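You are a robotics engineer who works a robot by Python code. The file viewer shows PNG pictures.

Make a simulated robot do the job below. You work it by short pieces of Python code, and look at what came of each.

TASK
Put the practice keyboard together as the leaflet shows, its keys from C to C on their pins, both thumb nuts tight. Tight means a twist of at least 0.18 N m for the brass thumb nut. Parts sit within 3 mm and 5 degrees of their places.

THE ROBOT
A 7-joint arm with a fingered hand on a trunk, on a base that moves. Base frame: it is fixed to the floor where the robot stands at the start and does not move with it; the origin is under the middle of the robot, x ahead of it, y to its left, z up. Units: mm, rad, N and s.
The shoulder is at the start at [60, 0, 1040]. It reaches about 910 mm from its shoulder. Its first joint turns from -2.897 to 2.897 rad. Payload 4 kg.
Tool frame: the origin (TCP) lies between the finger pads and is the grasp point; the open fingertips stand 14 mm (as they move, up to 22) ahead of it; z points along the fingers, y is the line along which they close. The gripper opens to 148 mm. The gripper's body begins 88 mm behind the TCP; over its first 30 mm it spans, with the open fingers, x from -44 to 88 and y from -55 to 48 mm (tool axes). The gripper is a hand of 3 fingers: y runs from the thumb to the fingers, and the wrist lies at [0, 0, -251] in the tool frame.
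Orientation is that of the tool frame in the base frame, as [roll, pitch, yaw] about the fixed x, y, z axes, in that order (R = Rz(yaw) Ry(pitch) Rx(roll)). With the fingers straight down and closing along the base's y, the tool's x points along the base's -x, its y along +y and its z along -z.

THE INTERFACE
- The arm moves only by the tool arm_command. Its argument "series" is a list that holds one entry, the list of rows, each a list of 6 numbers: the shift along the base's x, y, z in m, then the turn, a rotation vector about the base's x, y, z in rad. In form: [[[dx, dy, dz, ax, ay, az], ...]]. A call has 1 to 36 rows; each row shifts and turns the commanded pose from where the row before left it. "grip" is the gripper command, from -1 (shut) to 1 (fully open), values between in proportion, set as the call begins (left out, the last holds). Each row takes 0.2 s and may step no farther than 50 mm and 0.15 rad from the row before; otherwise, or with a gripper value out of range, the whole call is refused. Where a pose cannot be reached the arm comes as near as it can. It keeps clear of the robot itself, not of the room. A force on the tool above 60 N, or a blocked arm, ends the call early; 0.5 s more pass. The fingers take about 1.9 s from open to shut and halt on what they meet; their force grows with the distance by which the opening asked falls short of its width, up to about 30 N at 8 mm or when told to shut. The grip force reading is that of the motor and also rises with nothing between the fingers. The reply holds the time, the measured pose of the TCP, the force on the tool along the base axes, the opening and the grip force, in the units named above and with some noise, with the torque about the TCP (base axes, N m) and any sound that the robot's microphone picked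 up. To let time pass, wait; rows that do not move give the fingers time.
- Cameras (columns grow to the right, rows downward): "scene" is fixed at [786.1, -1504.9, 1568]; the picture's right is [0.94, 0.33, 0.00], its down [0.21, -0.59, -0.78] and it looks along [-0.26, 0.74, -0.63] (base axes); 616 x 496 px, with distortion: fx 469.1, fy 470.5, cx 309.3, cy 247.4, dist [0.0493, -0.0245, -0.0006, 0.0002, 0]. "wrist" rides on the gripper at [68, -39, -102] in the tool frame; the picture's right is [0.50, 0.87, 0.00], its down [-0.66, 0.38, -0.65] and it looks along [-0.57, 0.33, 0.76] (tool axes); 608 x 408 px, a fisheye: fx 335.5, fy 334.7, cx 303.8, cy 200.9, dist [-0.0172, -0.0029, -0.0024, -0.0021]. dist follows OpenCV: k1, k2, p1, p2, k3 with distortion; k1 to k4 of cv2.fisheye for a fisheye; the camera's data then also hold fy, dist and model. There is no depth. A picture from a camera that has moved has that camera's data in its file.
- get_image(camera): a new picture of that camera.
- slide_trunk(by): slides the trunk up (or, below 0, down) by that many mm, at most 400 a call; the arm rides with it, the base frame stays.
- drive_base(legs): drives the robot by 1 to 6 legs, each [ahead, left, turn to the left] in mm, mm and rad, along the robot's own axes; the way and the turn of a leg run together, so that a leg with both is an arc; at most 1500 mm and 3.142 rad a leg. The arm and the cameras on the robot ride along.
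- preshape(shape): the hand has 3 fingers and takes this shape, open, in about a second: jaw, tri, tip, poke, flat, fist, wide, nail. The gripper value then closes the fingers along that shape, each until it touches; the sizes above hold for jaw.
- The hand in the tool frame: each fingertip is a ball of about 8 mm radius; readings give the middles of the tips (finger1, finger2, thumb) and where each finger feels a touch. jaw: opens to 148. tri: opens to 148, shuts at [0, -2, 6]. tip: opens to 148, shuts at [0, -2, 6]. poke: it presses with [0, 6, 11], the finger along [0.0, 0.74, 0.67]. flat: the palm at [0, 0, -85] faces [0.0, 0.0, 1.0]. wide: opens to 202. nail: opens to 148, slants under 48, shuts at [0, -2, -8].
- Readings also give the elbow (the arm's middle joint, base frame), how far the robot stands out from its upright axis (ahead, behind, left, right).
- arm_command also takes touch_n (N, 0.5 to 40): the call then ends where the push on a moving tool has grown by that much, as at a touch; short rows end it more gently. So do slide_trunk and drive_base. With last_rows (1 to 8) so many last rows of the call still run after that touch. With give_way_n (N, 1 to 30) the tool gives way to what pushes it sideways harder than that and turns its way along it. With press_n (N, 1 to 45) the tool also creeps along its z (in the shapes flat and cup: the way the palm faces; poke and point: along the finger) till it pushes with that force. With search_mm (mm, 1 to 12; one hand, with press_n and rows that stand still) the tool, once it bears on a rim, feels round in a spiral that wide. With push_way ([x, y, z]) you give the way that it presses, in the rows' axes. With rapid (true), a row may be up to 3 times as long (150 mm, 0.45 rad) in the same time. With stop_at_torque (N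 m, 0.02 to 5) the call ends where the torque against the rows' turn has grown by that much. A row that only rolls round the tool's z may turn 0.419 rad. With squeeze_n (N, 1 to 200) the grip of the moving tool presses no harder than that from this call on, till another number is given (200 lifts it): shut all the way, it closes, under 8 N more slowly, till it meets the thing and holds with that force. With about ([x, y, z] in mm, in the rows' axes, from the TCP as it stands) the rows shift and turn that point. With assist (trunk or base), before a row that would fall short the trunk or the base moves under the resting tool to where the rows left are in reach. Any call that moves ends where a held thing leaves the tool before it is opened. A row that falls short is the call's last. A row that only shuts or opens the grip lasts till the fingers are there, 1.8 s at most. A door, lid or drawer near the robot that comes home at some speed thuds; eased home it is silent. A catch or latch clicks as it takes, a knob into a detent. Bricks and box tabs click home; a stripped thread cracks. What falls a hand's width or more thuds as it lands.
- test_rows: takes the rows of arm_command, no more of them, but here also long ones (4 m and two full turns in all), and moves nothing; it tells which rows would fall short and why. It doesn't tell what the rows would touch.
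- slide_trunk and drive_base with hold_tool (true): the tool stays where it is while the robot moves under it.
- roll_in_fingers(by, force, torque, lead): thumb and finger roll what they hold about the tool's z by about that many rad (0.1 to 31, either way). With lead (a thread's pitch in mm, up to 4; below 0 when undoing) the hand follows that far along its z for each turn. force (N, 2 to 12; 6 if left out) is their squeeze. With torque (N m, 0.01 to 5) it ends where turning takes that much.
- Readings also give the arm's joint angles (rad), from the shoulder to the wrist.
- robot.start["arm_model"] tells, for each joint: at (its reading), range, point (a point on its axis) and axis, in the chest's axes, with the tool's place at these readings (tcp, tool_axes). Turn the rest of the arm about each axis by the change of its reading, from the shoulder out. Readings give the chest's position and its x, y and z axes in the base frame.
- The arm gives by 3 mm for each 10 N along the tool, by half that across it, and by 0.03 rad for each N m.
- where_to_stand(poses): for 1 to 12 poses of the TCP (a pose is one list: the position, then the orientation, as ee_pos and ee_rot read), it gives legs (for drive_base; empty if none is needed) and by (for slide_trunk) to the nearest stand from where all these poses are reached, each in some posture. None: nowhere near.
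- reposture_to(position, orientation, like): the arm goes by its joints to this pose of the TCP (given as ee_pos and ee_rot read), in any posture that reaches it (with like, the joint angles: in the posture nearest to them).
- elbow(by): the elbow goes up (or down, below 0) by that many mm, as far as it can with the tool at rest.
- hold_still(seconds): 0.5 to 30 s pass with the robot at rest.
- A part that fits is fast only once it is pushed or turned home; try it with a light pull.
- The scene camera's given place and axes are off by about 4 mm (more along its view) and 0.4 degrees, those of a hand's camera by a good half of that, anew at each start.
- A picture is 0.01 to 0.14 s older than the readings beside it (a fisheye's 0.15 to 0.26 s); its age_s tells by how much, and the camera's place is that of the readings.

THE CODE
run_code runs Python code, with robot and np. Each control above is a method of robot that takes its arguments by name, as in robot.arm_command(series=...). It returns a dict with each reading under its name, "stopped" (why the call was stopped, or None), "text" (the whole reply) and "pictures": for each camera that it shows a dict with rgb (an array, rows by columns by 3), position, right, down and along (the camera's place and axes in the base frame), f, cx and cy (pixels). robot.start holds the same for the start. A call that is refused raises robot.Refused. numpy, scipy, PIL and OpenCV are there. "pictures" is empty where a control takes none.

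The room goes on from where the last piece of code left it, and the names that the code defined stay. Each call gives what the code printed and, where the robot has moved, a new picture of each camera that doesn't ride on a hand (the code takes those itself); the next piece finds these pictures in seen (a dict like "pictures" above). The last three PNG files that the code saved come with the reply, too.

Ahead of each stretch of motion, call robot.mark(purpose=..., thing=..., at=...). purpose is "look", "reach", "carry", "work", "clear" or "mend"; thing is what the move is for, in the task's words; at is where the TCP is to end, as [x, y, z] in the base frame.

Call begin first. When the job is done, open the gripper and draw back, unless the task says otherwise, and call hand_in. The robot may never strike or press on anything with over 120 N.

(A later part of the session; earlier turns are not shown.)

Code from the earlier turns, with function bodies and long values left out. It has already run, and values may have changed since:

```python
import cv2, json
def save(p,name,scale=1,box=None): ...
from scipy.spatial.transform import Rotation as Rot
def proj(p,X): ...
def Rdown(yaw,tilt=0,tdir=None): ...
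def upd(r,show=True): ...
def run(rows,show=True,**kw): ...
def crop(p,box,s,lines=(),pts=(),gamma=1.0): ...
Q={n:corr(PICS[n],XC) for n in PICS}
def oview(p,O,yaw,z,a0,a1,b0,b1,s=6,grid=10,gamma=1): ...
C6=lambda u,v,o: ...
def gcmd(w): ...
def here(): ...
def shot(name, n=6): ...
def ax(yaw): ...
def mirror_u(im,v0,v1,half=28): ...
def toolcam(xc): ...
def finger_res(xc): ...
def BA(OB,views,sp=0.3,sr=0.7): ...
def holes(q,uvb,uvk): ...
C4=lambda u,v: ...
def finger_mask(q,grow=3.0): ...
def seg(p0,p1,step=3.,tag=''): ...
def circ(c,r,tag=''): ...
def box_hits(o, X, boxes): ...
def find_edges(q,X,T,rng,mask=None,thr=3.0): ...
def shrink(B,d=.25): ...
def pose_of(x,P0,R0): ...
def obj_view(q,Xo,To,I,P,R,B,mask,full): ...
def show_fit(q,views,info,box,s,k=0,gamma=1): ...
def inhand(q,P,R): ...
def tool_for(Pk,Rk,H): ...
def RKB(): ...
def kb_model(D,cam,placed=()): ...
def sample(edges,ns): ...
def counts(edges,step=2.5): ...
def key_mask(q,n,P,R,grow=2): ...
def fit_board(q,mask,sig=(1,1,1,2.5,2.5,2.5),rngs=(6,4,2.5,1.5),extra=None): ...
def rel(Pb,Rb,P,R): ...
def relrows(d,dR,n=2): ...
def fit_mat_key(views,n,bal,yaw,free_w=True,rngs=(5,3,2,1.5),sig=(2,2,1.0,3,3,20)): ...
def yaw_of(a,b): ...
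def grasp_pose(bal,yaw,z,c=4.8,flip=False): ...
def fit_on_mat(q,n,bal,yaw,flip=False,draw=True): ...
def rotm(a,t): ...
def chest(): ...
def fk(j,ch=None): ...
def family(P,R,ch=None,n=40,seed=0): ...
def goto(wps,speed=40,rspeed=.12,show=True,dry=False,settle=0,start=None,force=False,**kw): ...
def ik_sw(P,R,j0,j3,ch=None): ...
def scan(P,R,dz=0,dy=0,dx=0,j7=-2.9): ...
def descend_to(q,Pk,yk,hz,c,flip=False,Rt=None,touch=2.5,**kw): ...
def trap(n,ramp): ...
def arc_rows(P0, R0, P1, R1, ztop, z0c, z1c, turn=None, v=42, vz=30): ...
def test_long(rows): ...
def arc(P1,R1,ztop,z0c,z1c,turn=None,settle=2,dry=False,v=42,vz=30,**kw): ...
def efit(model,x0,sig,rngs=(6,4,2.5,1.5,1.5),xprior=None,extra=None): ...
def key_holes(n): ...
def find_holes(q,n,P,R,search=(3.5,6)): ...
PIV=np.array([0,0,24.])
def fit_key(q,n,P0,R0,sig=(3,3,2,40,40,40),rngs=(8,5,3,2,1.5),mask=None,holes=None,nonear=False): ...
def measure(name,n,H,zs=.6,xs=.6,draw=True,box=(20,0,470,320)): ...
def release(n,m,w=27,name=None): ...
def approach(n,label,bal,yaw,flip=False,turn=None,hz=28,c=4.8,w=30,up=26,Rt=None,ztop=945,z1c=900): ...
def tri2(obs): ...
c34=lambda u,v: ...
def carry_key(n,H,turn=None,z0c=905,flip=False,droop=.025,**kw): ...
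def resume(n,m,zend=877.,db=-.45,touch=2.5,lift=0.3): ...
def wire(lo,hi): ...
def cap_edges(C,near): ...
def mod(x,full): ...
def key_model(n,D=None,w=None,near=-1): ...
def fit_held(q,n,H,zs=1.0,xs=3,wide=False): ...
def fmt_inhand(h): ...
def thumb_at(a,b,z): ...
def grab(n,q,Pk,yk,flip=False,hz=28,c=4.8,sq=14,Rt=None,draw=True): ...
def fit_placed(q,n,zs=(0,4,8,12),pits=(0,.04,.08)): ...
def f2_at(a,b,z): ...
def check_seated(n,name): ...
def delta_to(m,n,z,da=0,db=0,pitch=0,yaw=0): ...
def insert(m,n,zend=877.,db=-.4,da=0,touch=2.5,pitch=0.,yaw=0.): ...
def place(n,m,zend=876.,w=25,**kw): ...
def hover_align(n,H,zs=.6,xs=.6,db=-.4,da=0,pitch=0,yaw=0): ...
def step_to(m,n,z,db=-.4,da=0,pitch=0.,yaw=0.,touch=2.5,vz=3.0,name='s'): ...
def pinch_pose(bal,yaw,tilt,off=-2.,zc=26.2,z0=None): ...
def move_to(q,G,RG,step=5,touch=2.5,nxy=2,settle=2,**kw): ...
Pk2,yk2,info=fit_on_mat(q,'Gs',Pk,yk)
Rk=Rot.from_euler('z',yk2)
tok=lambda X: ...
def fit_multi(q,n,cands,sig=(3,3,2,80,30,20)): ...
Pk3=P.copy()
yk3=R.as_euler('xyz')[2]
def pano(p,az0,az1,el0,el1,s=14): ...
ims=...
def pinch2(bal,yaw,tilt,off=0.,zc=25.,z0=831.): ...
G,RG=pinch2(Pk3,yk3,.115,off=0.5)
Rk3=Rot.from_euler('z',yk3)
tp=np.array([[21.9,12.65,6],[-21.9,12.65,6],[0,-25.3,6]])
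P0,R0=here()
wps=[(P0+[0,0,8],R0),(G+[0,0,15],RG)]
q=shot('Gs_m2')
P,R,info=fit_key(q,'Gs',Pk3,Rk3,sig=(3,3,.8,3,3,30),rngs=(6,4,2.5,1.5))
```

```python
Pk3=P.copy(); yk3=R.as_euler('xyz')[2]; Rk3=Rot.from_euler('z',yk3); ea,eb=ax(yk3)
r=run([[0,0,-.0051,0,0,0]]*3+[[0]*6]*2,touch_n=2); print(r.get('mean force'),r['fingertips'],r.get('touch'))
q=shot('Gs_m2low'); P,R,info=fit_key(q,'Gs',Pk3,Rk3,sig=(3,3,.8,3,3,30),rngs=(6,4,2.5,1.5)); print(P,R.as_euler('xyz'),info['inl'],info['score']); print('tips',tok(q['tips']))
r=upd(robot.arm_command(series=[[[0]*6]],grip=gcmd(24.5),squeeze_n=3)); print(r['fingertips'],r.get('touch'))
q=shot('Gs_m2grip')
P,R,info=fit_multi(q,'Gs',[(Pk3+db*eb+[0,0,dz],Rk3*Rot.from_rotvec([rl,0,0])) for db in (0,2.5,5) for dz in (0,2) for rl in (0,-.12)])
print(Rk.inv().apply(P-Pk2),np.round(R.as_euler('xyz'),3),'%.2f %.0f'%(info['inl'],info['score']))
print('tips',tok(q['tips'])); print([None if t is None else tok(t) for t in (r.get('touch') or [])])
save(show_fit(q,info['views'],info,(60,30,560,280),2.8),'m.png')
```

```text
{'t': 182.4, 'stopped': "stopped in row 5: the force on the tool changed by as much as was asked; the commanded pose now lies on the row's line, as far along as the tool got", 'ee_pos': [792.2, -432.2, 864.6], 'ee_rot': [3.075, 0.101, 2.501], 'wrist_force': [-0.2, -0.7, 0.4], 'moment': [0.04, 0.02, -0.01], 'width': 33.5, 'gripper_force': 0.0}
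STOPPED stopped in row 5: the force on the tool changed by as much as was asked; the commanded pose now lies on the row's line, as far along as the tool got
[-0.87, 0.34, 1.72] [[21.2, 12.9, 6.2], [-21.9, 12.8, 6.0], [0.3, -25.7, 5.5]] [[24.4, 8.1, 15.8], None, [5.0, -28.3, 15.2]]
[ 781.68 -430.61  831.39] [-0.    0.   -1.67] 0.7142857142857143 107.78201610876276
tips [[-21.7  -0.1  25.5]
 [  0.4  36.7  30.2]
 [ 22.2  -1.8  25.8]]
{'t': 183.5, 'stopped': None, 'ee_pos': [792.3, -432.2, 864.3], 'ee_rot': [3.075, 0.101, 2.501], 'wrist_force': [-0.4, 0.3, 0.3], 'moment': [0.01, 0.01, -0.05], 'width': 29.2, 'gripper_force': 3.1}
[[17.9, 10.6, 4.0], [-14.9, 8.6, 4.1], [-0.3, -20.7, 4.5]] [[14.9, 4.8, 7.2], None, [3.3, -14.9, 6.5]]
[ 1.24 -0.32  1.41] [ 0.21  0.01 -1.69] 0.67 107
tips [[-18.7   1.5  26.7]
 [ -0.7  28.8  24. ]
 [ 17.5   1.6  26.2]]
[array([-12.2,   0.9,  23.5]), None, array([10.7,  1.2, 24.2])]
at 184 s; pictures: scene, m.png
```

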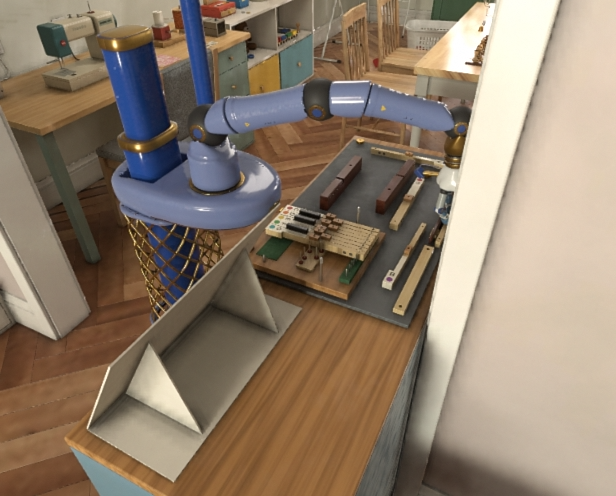

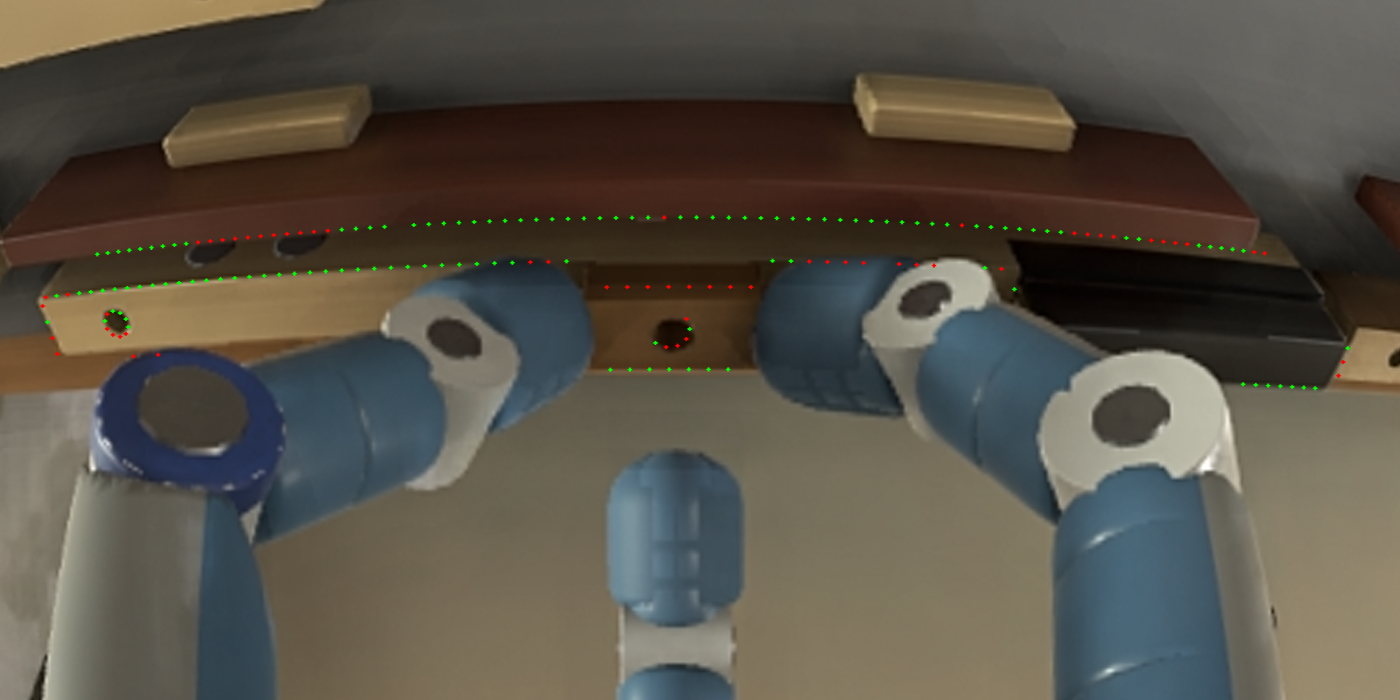

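```python
def fit_obj(q,E,B,P0,R0,sig=(3,3,2,40,40,40),rngs=(5,3,2,1.5),piv=(0,0,0),mask=None):
    mask=finger_mask(q,0.5) if mask is None else mask; piv=np.array(piv,float)
    Xo,To,I=sample(E,counts(E)); tags=np.array([E[i][3] for i in I])
    def po(x):
        P,R=pose_of(x,P0+R0.apply(piv),R0); return P-R.apply(piv),R
    def mod(x,full):
        P,R=po(x); return [obj_view(q,Xo,To,I,P,R,B,mask,full)]
    x,info=efit(mod,np.zeros(6),sig,rngs); P,R=po(x); info['views']=mod(x,True)
    ok=info['ob'][0][2]; r=info['rr'][0]; good=ok&(abs(r)<.5); wt=np.where(np.isin(tags,['h1','h2','btnend','end','btn']),2.,1.)
    info['score']=(wt*np.exp(-(r/.35)**2)*ok).sum(); info['tags']={str(t):(int((good&(tags==t)).sum()),int((ok&(tags==t)).sum())) for t in set(tags) if (ok&(tags==t)).any()}
    return P,R,info
def fit_nobot(q,n,cands,sig=(3,3,2,80,30,20)):
    E,B=key_model(n); E=[e for e in E if e[3]!='bot']
    return max((fit_obj(q,E,B,P0,R0,sig,piv=PIV) for P0,R0 in cands),key=lambda t:t[2]['score'])
P,R,info=fit_nobot(q,'Gs',[(Pk3+db*eb+[0,0,dz],Rk3*Rot.from_rotvec([rl,0,dy])) for db in (0,2.5) for dz in (0,2) for rl in (0,-.12,.12) for dy in (0,-.02)])
print(Rk.inv().apply(P-Pk2),np.round(R.as_euler('xyz'),3),'%.2f %.0f'%(info['inl'],info['score']))
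print('tips',tok(q['tips'])); print([None if t is None else tok(t) for t in (r.get('touch') or [])])
save(show_fit(q,info['views'],info,(60,30,560,280),2.8),'m.png')
```

```text
[ 0.84 -5.09  0.45] [-0.01  0.   -1.69] 0.84 98
tips [[-18.2   0.2  27.5]
 [ -0.1  27.4  30.9]
 [ 18.    0.4  26.8]]
[array([-11.7,   0.3,  24.2]), None, array([11.2,  0.5, 24.8])]
at 184 s; pictures: m.png
```

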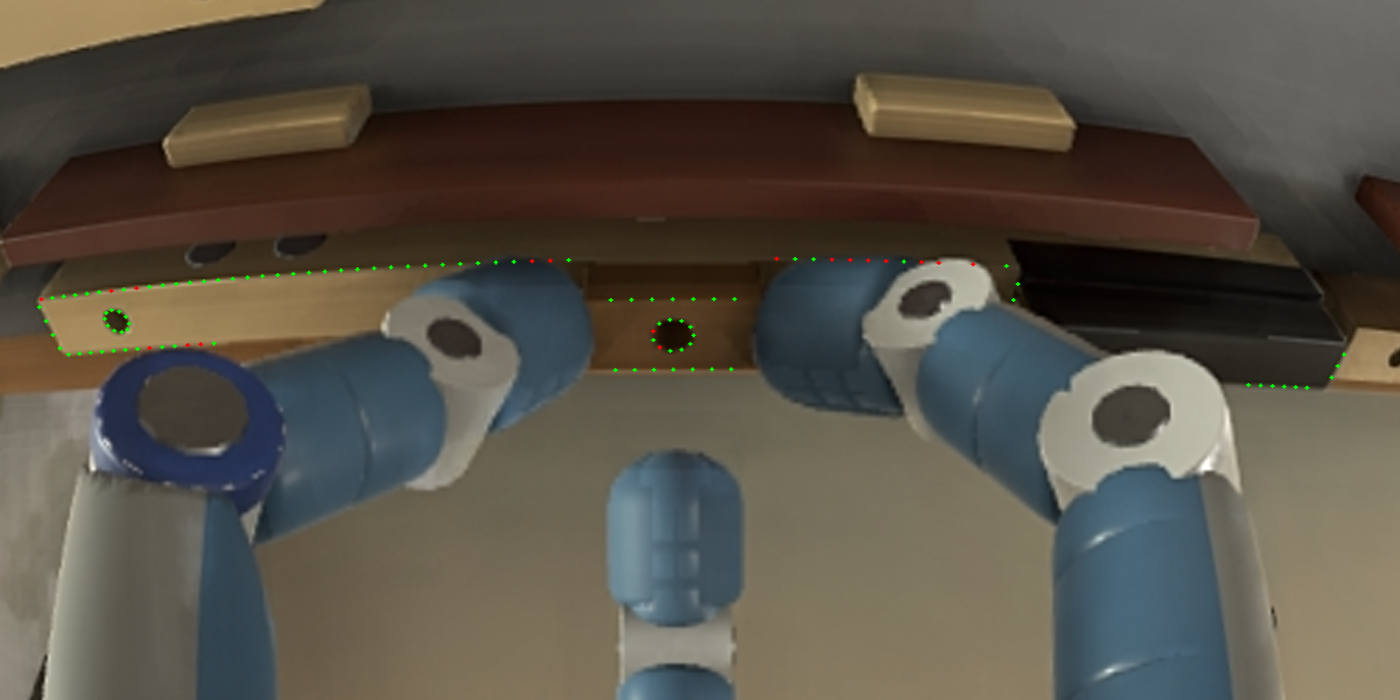

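```python
H0=inhand(q,P,R); Pg,Rg=P.copy(),R
r=run([[0,0,.003,0,0,0]]+[[0]*6]*2); print(r.get('mean force'),r['fingertips'],r.get('touch'))
q=shot('Gs_m2lift')
P,R,info=fit_nobot(q,'Gs',[(Pg+[0,0,dz],Rg*Rot.from_rotvec([rl,pt,0])) for dz in (0,3) for rl in (0,-.1,.1) for pt in (0,.03,-.03)])
print(Rk.inv().apply(P-Pk2),np.round(R.as_euler('xyz'),3),'%.2f %.0f'%(info['inl'],info['score']))
print('tips',tok(q['tips'])); print([None if t is None else tok(t) for t in (r.get('touch') or [])]); print(fmt_inhand(H0)); print(fmt_inhand(inhand(q,P,R)))
save(show_fit(q,info['views'],info,(60,30,560,280),2.8),'m.png')
```

```text
{'t': 184.2, 'stopped': None, 'ee_pos': [793.2, -432.2, 868.2], 'ee_rot': [3.075, 0.101, 2.501], 'wrist_force': [0.0, 0.1, 0.5], 'moment': [0.03, 0.02, 0.02], 'width': 29.2, 'gripper_force': 3.1}
[-0.14, 0.34, 0.14] [[15.7, 9.3, 3.3], [-14.9, 8.6, 4.1], [-0.1, -19.9, 4.0]] [[14.6, 4.9, 10.2], None, None]
[ 1.39 -5.52  0.96] [-0.02 -0.   -1.69] 0.83 100
tips [[-16.4   0.8  32.3]
 [ -0.7  27.   35.1]
 [ 16.8   0.3  31.2]]
[array([-12. ,   0.6,  25.3]), None, None]
in hand [12.07 -7.23 31.08] rot(mrad) [ -125.3    64.6 -1046.9]
in hand [12.17 -7.8  35.02] rot(mrad) [ -132.2    67.6 -1053.4]
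at 184 s; pictures: scene, m.png
```

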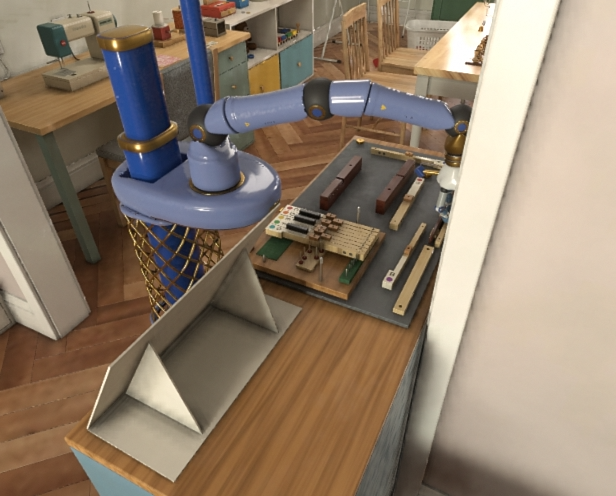

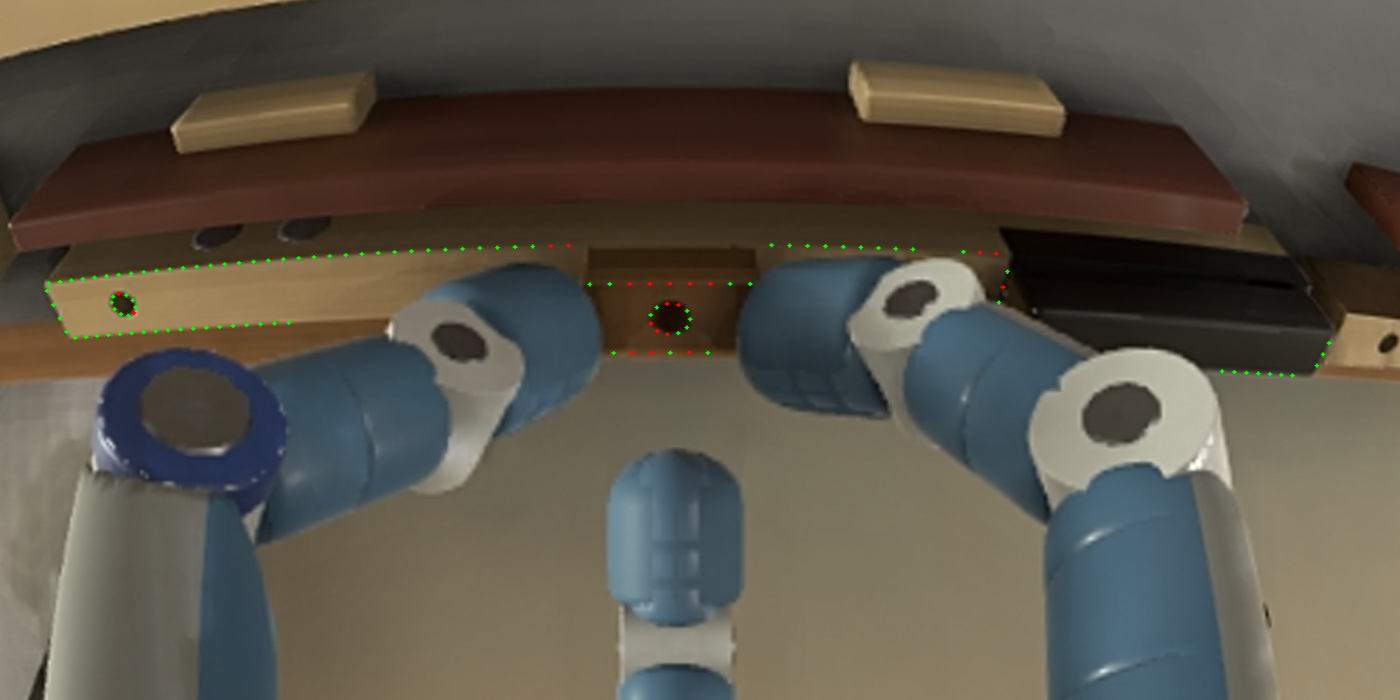

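```python
Pg,Rg=P.copy(),Rot.from_euler('z',R.as_euler('xyz')[2]); Pg[2]=831.2
r=run([[0,0,-.0005,0,0,0],[0,0,-.0026,0,0,0]]+[[0]*6]*2,grip=gcmd(35),touch_n=2); print(r.get('mean force'),r['fingertips'],r.get('touch'))
r=upd(robot.arm_command(series=[[[0]*6]],grip=gcmd(24.5),squeeze_n=8)); print(r['fingertips'],r.get('touch'))
def look_key(name,Pg,Rg,dbs=(0,2.5,5),rls=(0,-.12)):
    global q,P,R,info
    q=shot(name); eb=Rg.apply([0,1,0])
    P,R,info=fit_nobot(q,'Gs',[(Pg+db*eb,Rg*Rot.from_rotvec([rl,0,dy])) for db in dbs for rl in rls for dy in (0,.02)])
    print(Rk.inv().apply(P-Pk2),np.round(R.as_euler('xyz'),3),'%.2f %.0f'%(info['inl'],info['score']))
    print('tips',tok(q['tips'])); print([None if t is None else tok(t) for t in (r.get('touch') or [])])
    save(show_fit(q,info['views'],info,(60,30,560,280),2.8),'m.png')
look_key('Gs_m2g2',Pg,Rg)
```

```text
{'t': 185.7, 'stopped': None, 'ee_pos': [792.7, -432.8, 863.2], 'ee_rot': [3.075, 0.101, 2.501], 'wrist_force': [0.4, 0.1, 0.0], 'moment': [-0.01, 0.03, 0.0], 'width': 35.3, 'gripper_force': 0.2}
[-0.08, 0.39, 0.49] [[22.2, 12.8, 5.5], [-21.4, 11.8, 5.5], [0.1, -24.9, 6.5]] None
{'t': 186.8, 'stopped': None, 'ee_pos': [790.9, -432.7, 865.3], 'ee_rot': [3.075, 0.101, 2.501], 'wrist_force': [-0.6, -0.9, 4.2], 'moment': [0.03, 0.01, 0.01], 'width': 25.0, 'gripper_force': 5.8}
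[[14.2, 11.5, 5.8], [-8.0, 4.6, 0.5], [0.3, -18.8, 5.0]] [[11.8, 7.4, 9.1], None, [1.3, -14.9, 7.9]]
[ 1.08 -3.28  1.33] [-0.02  0.   -1.74] 0.82 84
tips [[-17.1  -0.1  26.5]
 [ -1.   15.8  34. ]
 [ 16.2  -1.2  26.8]]
[array([-12.4,   0.7,  23.3]), None, array([12.2,  0. , 24.1])]
at 187 s; pictures: scene, m.png
```

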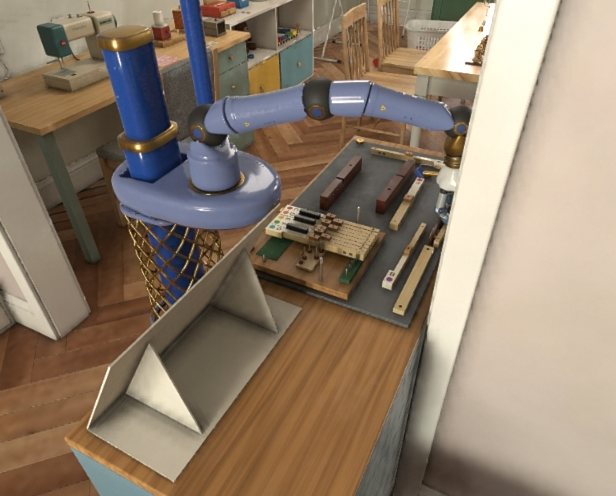

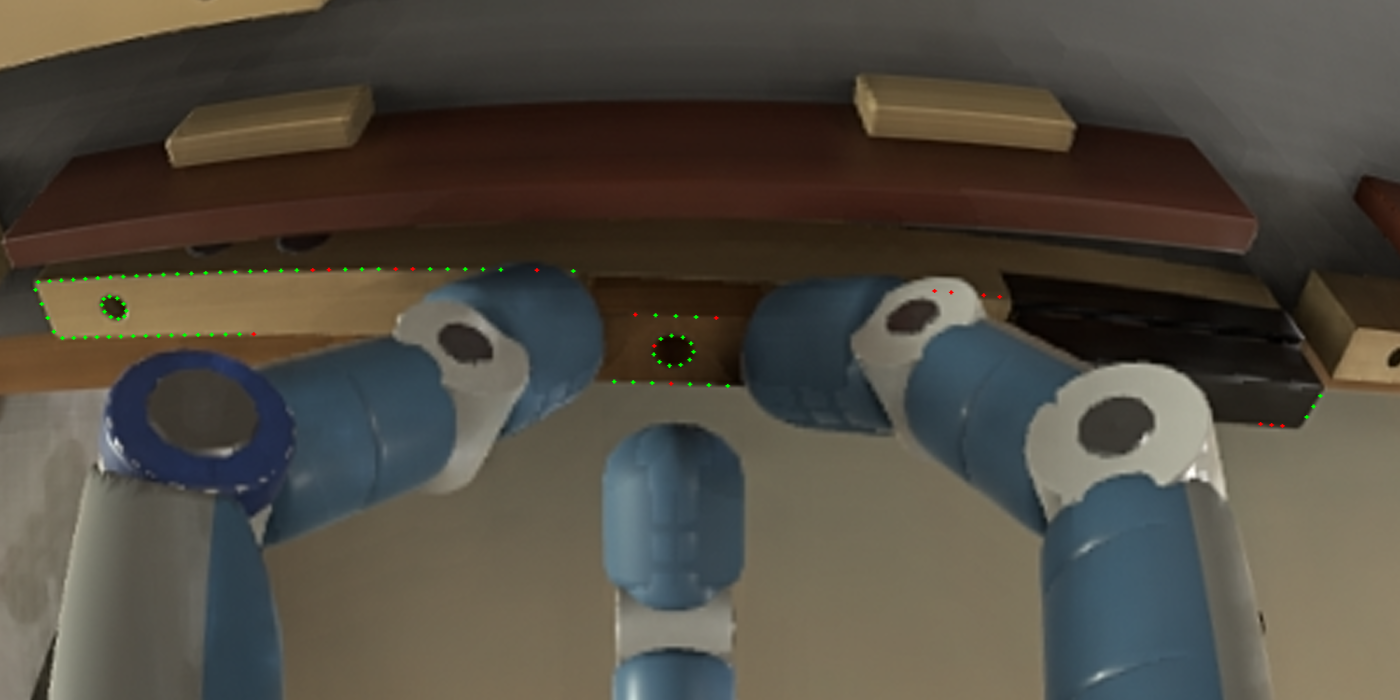

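```python
ea,eb=ax(yk2); Pg,Rg=P.copy(),Rot.from_euler('z',R.as_euler('xyz')[2])
piv=Pg+[0,0,25]; dR=Rot.from_euler('z',.05); T=here()[0]; d=piv+dR.apply(T-piv)-T+5*eb
r=run(relrows(d,dR,3)+[[0]*6]*2); print(r.get('mean force'),r['fingertips'],r.get('touch'))
look_key('Gs_m2d1',Pg,Rot.from_euler('z',.02)*Rg,dbs=(0,2.5,5),rls=(0,-.12,-.24))
```

```text
{'t': 188.2, 'stopped': None, 'ee_pos': [796.3, -432.8, 865.4], 'ee_rot': [3.074, 0.103, 2.547], 'wrist_force': [-1.0, -1.5, 5.3], 'moment': [-0.03, 0.09, 0.02], 'width': 25.1, 'gripper_force': 5.1}
[-0.98, -0.93, 4.27] [[14.0, 10.3, 4.6], [-11.7, 6.4, 3.1], [0.3, -18.8, 5.0]] [[12.8, 5.5, 10.2], None, [1.8, -16.1, 8.9]]
[ 1.31 -1.03  0.32] [-0.07  0.   -1.73] 0.80 85
tips [[-16.5  -0.   29.5]
 [ -2.2  21.1  34.8]
 [ 15.7   0.5  28.6]]
[array([-11.7,   0.2,  23.7]), None, array([12.5,  1. , 24.8])]
at 188 s; pictures: scene, m.png
```

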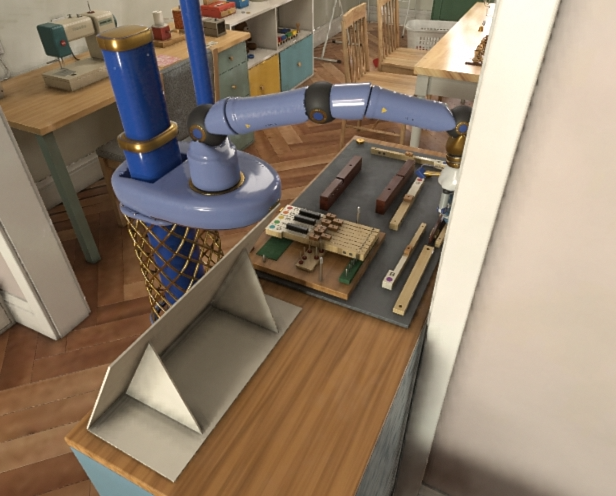

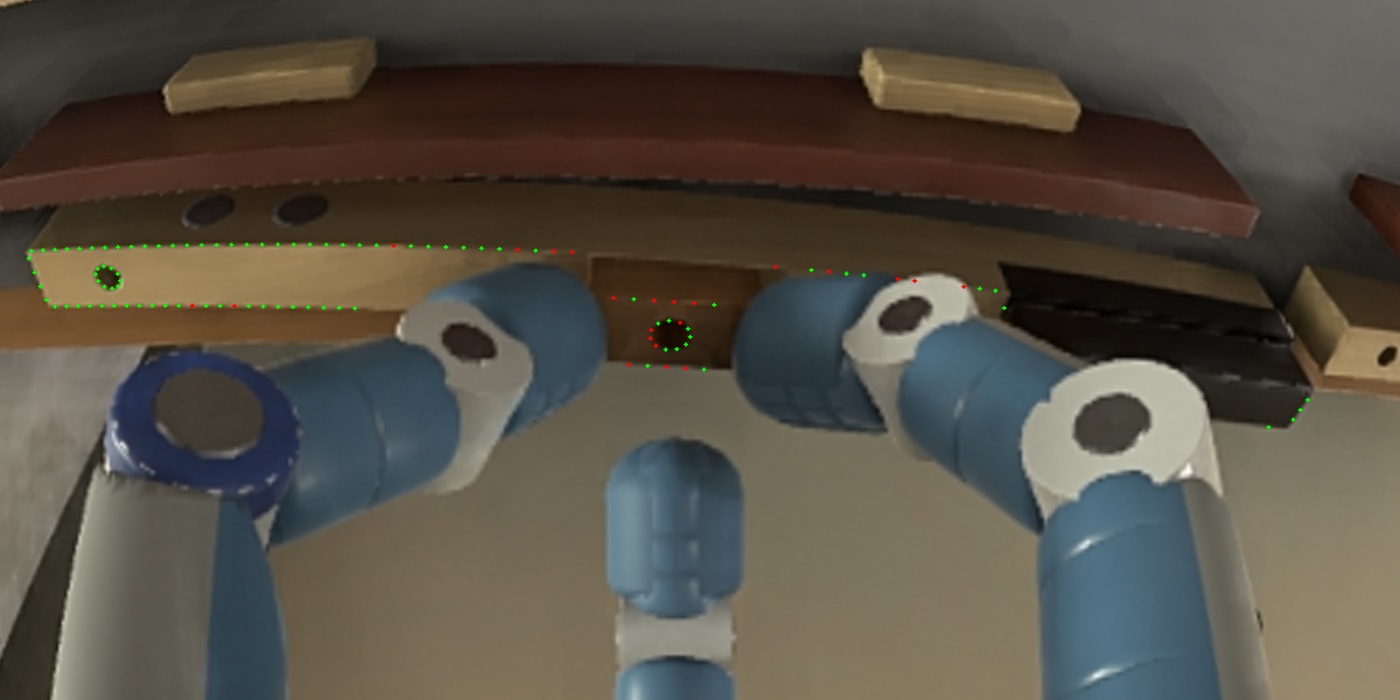

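```python
Pg,Rg=P.copy(),Rot.from_euler('z',R.as_euler('xyz')[2])
d=5.5*eb+np.array([0,0,.3])
r=run(relrows(d,Rot.identity(),3)+[[0]*6]*2); print(r.get('mean force'),r['fingertips'],r.get('touch'))
look_key('Gs_m2d2',Pg,Rg,dbs=(0,2.5,5),rls=(0,-.12,-.24,-.36))
```

```text
{'t': 189.6, 'stopped': None, 'ee_pos': [802.0, -433.5, 866.7], 'ee_rot': [3.075, 0.104, 2.548], 'wrist_force': [-0.4, 0.3, 4.7], 'moment': [0.0, 0.03, 0.0], 'width': 24.3, 'gripper_force': 3.1}
[0.13, 0.06, 4.4] [[14.6, 11.0, 3.7], [-11.2, 6.3, 3.2], [-0.7, -18.1, 5.0]] [[14.1, 6.3, 10.5], None, [3.4, -16.6, 8.7]]
[ 1.76 -0.82  1.88] [-0.26  0.   -1.73] 0.78 89
tips [[-17.2  -1.   30.7]
 [ -2.2  18.9  38.8]
 [ 15.6   1.3  29.6]]
[array([-12.9,   0.1,  23.7]), None, array([12.4, -0.2, 25.1])]
at 190 s; pictures: scene, m.png
```

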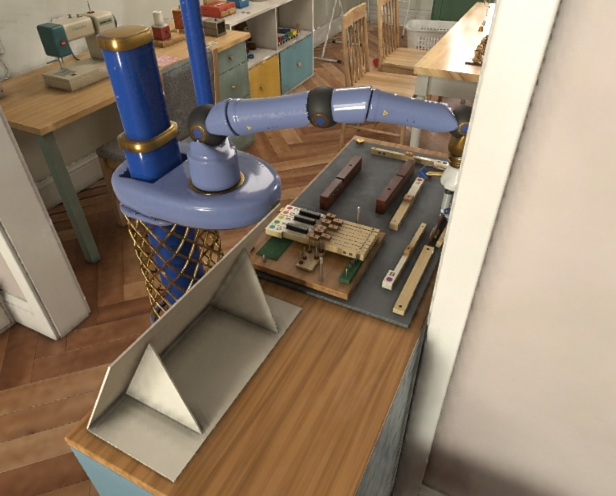

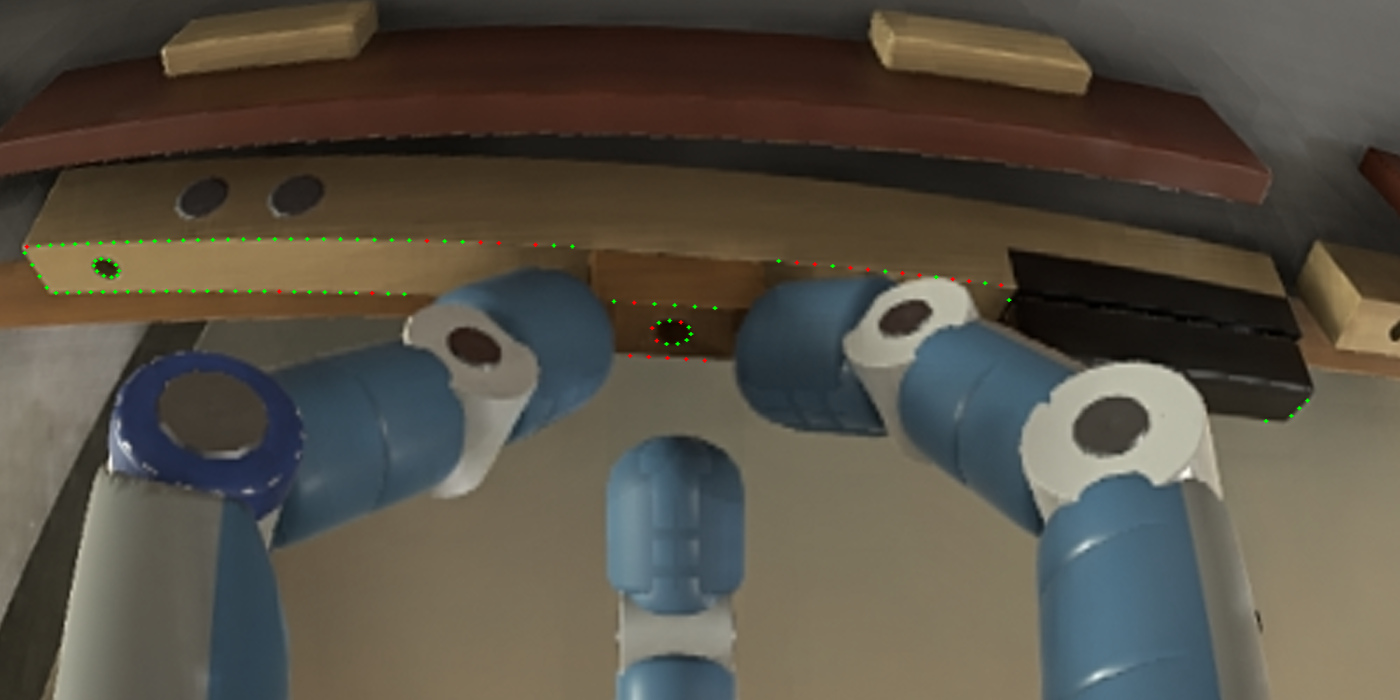

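```python
Pg,Rg=P.copy(),Rot.from_euler('z',R.as_euler('xyz')[2]); Pg[2]=831.2
r=run(relrows(-6.0*eb+[0,0,.3],Rot.identity(),3)+[[0]*6]); print(r.get('mean force'),r['fingertips'],r.get('touch'))
r=upd(robot.arm_command(series=[[[0]*6]],grip=gcmd(34)))
look_key('Gs_m2rel',Pg,Rg,dbs=(-1,1),rls=(0,))
Pk4=P.copy(); yk4=R.as_euler('xyz')[2]
ims=[oview(q,Pk4,yk4,z,-150,20,-45,25,s=7,grid=10,gamma=.7) for z in (854.5,831)]
save(np.vstack(ims),'a.png')
```

```text
{'t': 190.9, 'stopped': None, 'ee_pos': [796.3, -431.6, 867.5], 'ee_rot': [3.072, 0.105, 2.545], 'wrist_force': [-1.2, -1.0, 3.9], 'moment': [0.03, -0.02, -0.05], 'width': 23.1, 'gripper_force': 1.1}
None [[14.5, 10.6, 5.7], [-14.9, 8.1, 5.3], [0.0, -19.6, 5.6]] [[12.5, 6.5, 9.7], None, [1.6, -14.7, 10.4]]
{'t': 192.7, 'stopped': None, 'ee_pos': [796.2, -431.4, 868.0], 'ee_rot': [3.073, 0.103, 2.549], 'wrist_force': [-0.3, 0.4, -0.1], 'moment': [-0.04, 0.0, -0.02], 'width': 31.5, 'gripper_force': 0.0}
[ 0.1  -0.38  0.53] [-0.01  0.   -1.73] 0.81 97
tips [[-21.3  -5.5  28.9]
 [ -3.2  33.6  34.2]
 [ 21.6   0.2  28.6]]
[]
at 193 s; pictures: scene, m.png, a.png
```

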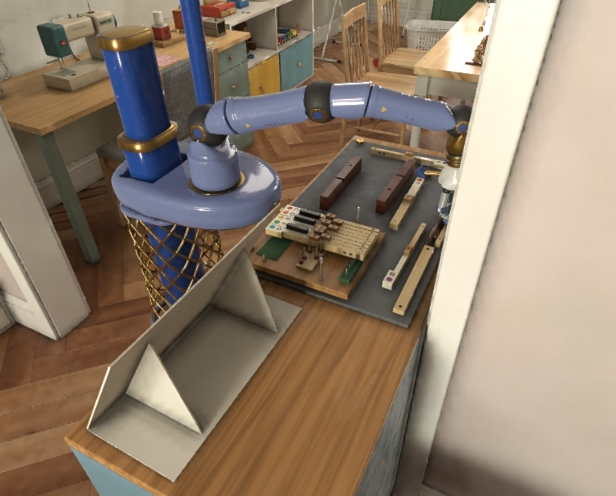

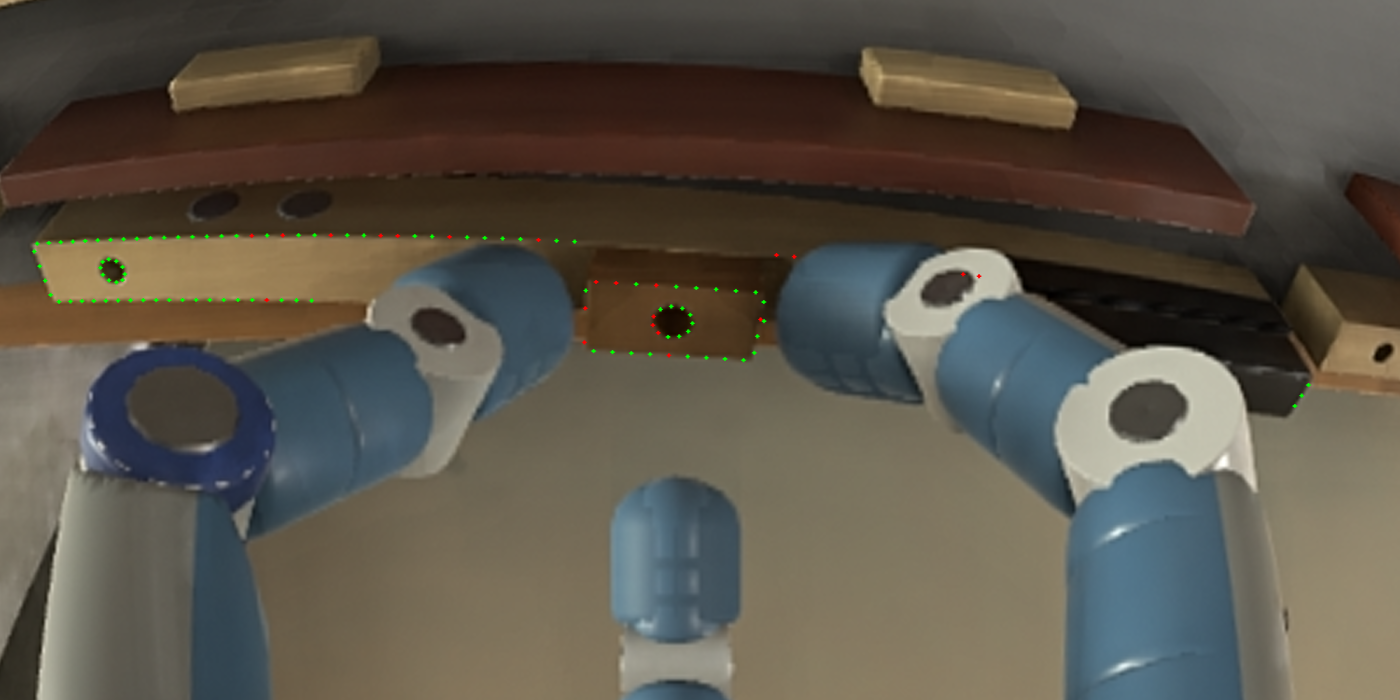

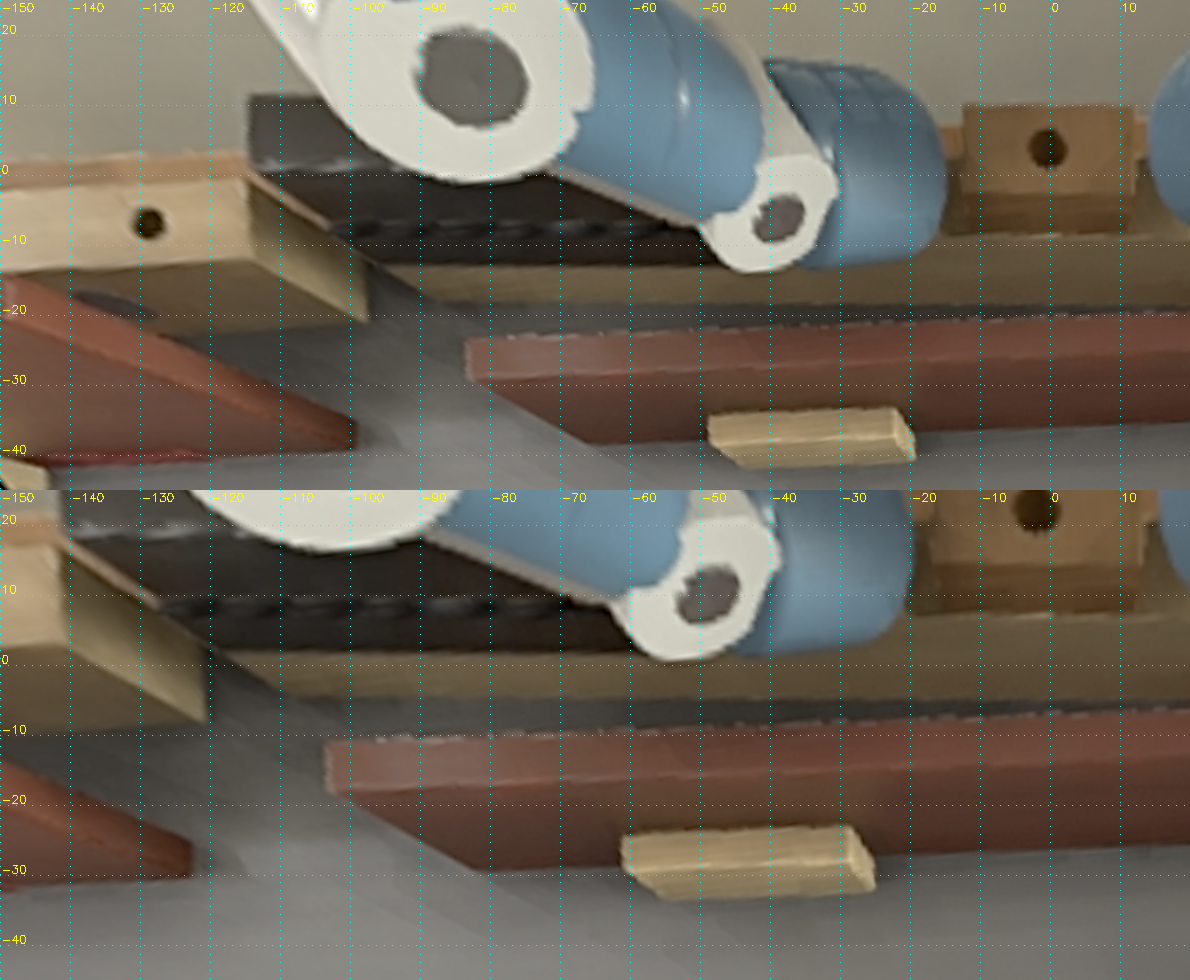

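```python
ea,eb=ax(yk4); RG=Rdown(yk4-.04,.14,yk4+np.pi/2)
TH=np.r_[Pk4[:2],831+11.5]-99*ea-16.5*eb; G=TH-RG.apply([0,-22.5,6]); print(G)
side=np.array([np.sin(.116),np.cos(.116),0])*120
robot.mark(purpose='mend',thing='the G# key',at=G.tolist())
P0,R0=here(); Pm=np.r_[G[:2]-side[:2],893]; print(P0,Pm)
goto([(P0+[0,0,12],R0),(Pm,RG)],speed=14,rspeed=.14,grip=gcmd(30))
r=upd(robot.drive_base(legs=[[0,120,0]])); print(r['text'])
r=robot.hold_still(seconds=.5) if False else r
q=shot('Gs_win'); P,R,info=fit_nobot(q,'Gs',[(Pk4,Rot.from_euler('z',yk4))],sig=(3,3,.8,3,3,30)); print(P-Pk4,R.as_euler('xyz'),info['inl'],info['score']); print('tips',tok(q['tips']))
save(show_fit(q,info['views'],info,(0,0,608,408),2.4,gamma=.8),'m.png')
```

```text
[ 807.26 -334.48  851.58]
[ 796.64 -431.22  868.02] [ 793.37 -453.68  893.  ]
{'t': 195.3, 'stopped': None, 'ee_pos': [792.2, -455.3, 889.4], 'ee_rot': [3.006, -0.009, 1.377], 'wrist_force': [-0.8, 0.0, -0.1], 'moment': [0.02, -0.02, 0.01], 'width': 29.8, 'gripper_force': 0.1}
err [-0.48 -1.52 -2.71] [2.7 3.3 2.2] j [-0.094, 1.077, 0.202, 0.702, -0.218, 1.243, 0.318] tips [[20.0, 11.0, 6.4], [-19.6, 11.4, 5.9], [0.0, -22.9, 6.6]]
{'t': 196.7, 'stopped': None, 'ee_pos': [806.6, -337.2, 889.3], 'ee_rot': [3.004, -0.01, 1.379], 'wrist_force': [0.2, 0.9, -0.8], 'moment': [0.03, -0.04, -0.01], 'width': 29.8, 'gripper_force': 0.1}
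t: 196.7
ee_pos: [806.6, -337.2, 889.3]
ee_rot: [3.004, -0.01, 1.379]
wrist_force: [0.2, 0.9, -0.8]
moment: [0.03, -0.04, -0.01]
width: 29.8
gripper_force: 0.1
shape: jaw
fingertips: [[20.0, 11.0, 6.4], [-19.6, 11.4, 5.9], [0.0, -22.9, 6.6]]
joint angles: [-0.094, 1.077, 0.202, 0.702, -0.218, 1.241, 0.316]
elbow: [447.4, -362.5, 1166.2]
trunk travel left (down, up): [-473.0, 117.0]
robot x, y, heading: [76.7, -357.6, -0.112]
stands out: [762.0, 319.0, 320.0, 313.0]
chest position: [76.1, -356.8, 1039.7]
chest axes: [[0.9936, -0.1127, -0.0001], [0.1127, 0.9936, 0.0004], [0.0001, -0.0004, 1.0]]
[-0.83 -1.61 -0.53] [ 0.    0.   -1.74] 0.9415584415584416 148.446734942592
tips [[-117.6   16.1   53.9]
 [ -78.    15.3   54.2]
 [ -98.5  -18.    48.9]]
at 197 s; pictures: scene, m.png
```

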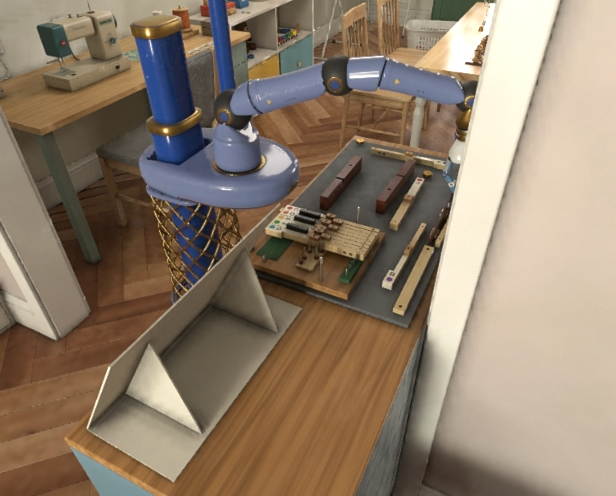

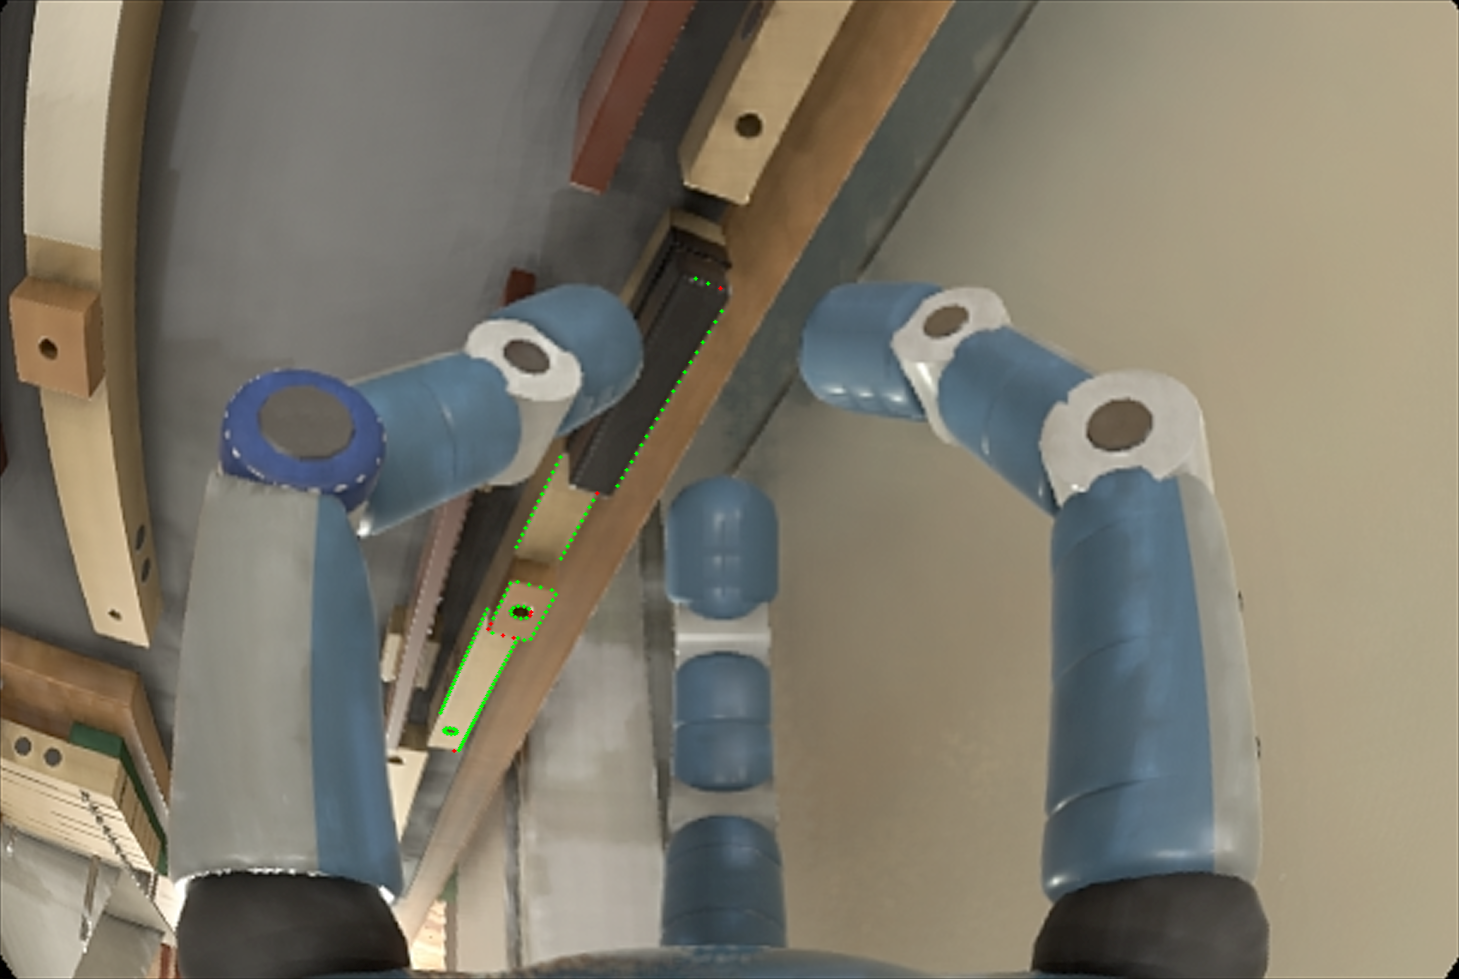

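```python
Pk4=P.copy(); yk4=R.as_euler('xyz')[2]; Rk4=Rot.from_euler('z',yk4); ea,eb=ax(yk4)
d1=-.7*ea+.7*eb+np.array([0,0,-37.2]); d2=15.5*ax(yk4-.05)[1]
rows=relrows(d1,Rot.identity(),6)+relrows(d2,Rot.identity(),4)
print(robot.test_rows(series=[rows])['text'])
r=run(rows+[[0]*6]*2,touch_n=3); print(r.get('mean force'),r['fingertips'],r.get('touch'))
q=shot('Gs_push'); piv=Pk4+50*ea
cands=[(piv+Rot.from_euler('z',dy).apply(Pk4-piv),Rot.from_euler('z',yk4+dy)) for dy in (-.04,-.06,-.08,-.1)]
P,R,info=fit_nobot(q,'Gs',cands,sig=(3,3,1,30,5,30)); print(Rk4.inv().apply(P-Pk4),R.as_euler('xyz'),info['inl'],info['score']); print('tips',tok(q['tips']))
save(show_fit(q,info['views'],info,(0,0,608,408),2.4,gamma=.8),'m.png')
```

```text
every row is in reach
fingertips at the last pose, as now bent (base frame): [[837.0, -322.0, 849.0], [830.0, -361.0, 848.0], [801.0, -335.0, 844.0]]
{'t': 199.5, 'stopped': None, 'ee_pos': [821.9, -339.4, 852.0], 'ee_rot': [3.004, -0.01, 1.38], 'wrist_force': [-0.2, 0.2, 0.3], 'moment': [0.05, -0.01, 0.01], 'width': 29.8, 'gripper_force': 0.0}
[-0.04, 0.75, -0.21] [[20.0, 11.0, 6.4], [-19.6, 11.4, 5.9], [0.0, -22.9, 6.6]] None
[ 0.16  5.73 -0.65] [ 0.01 -0.   -1.8 ] 0.8607594936708861 76.22911617556593
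tips [[-119.1   19.3   16.9]
 [ -79.5   21.    17. ]
 [ -97.9  -13.6   12.1]]
at 200 s; pictures: scene, m.png
```

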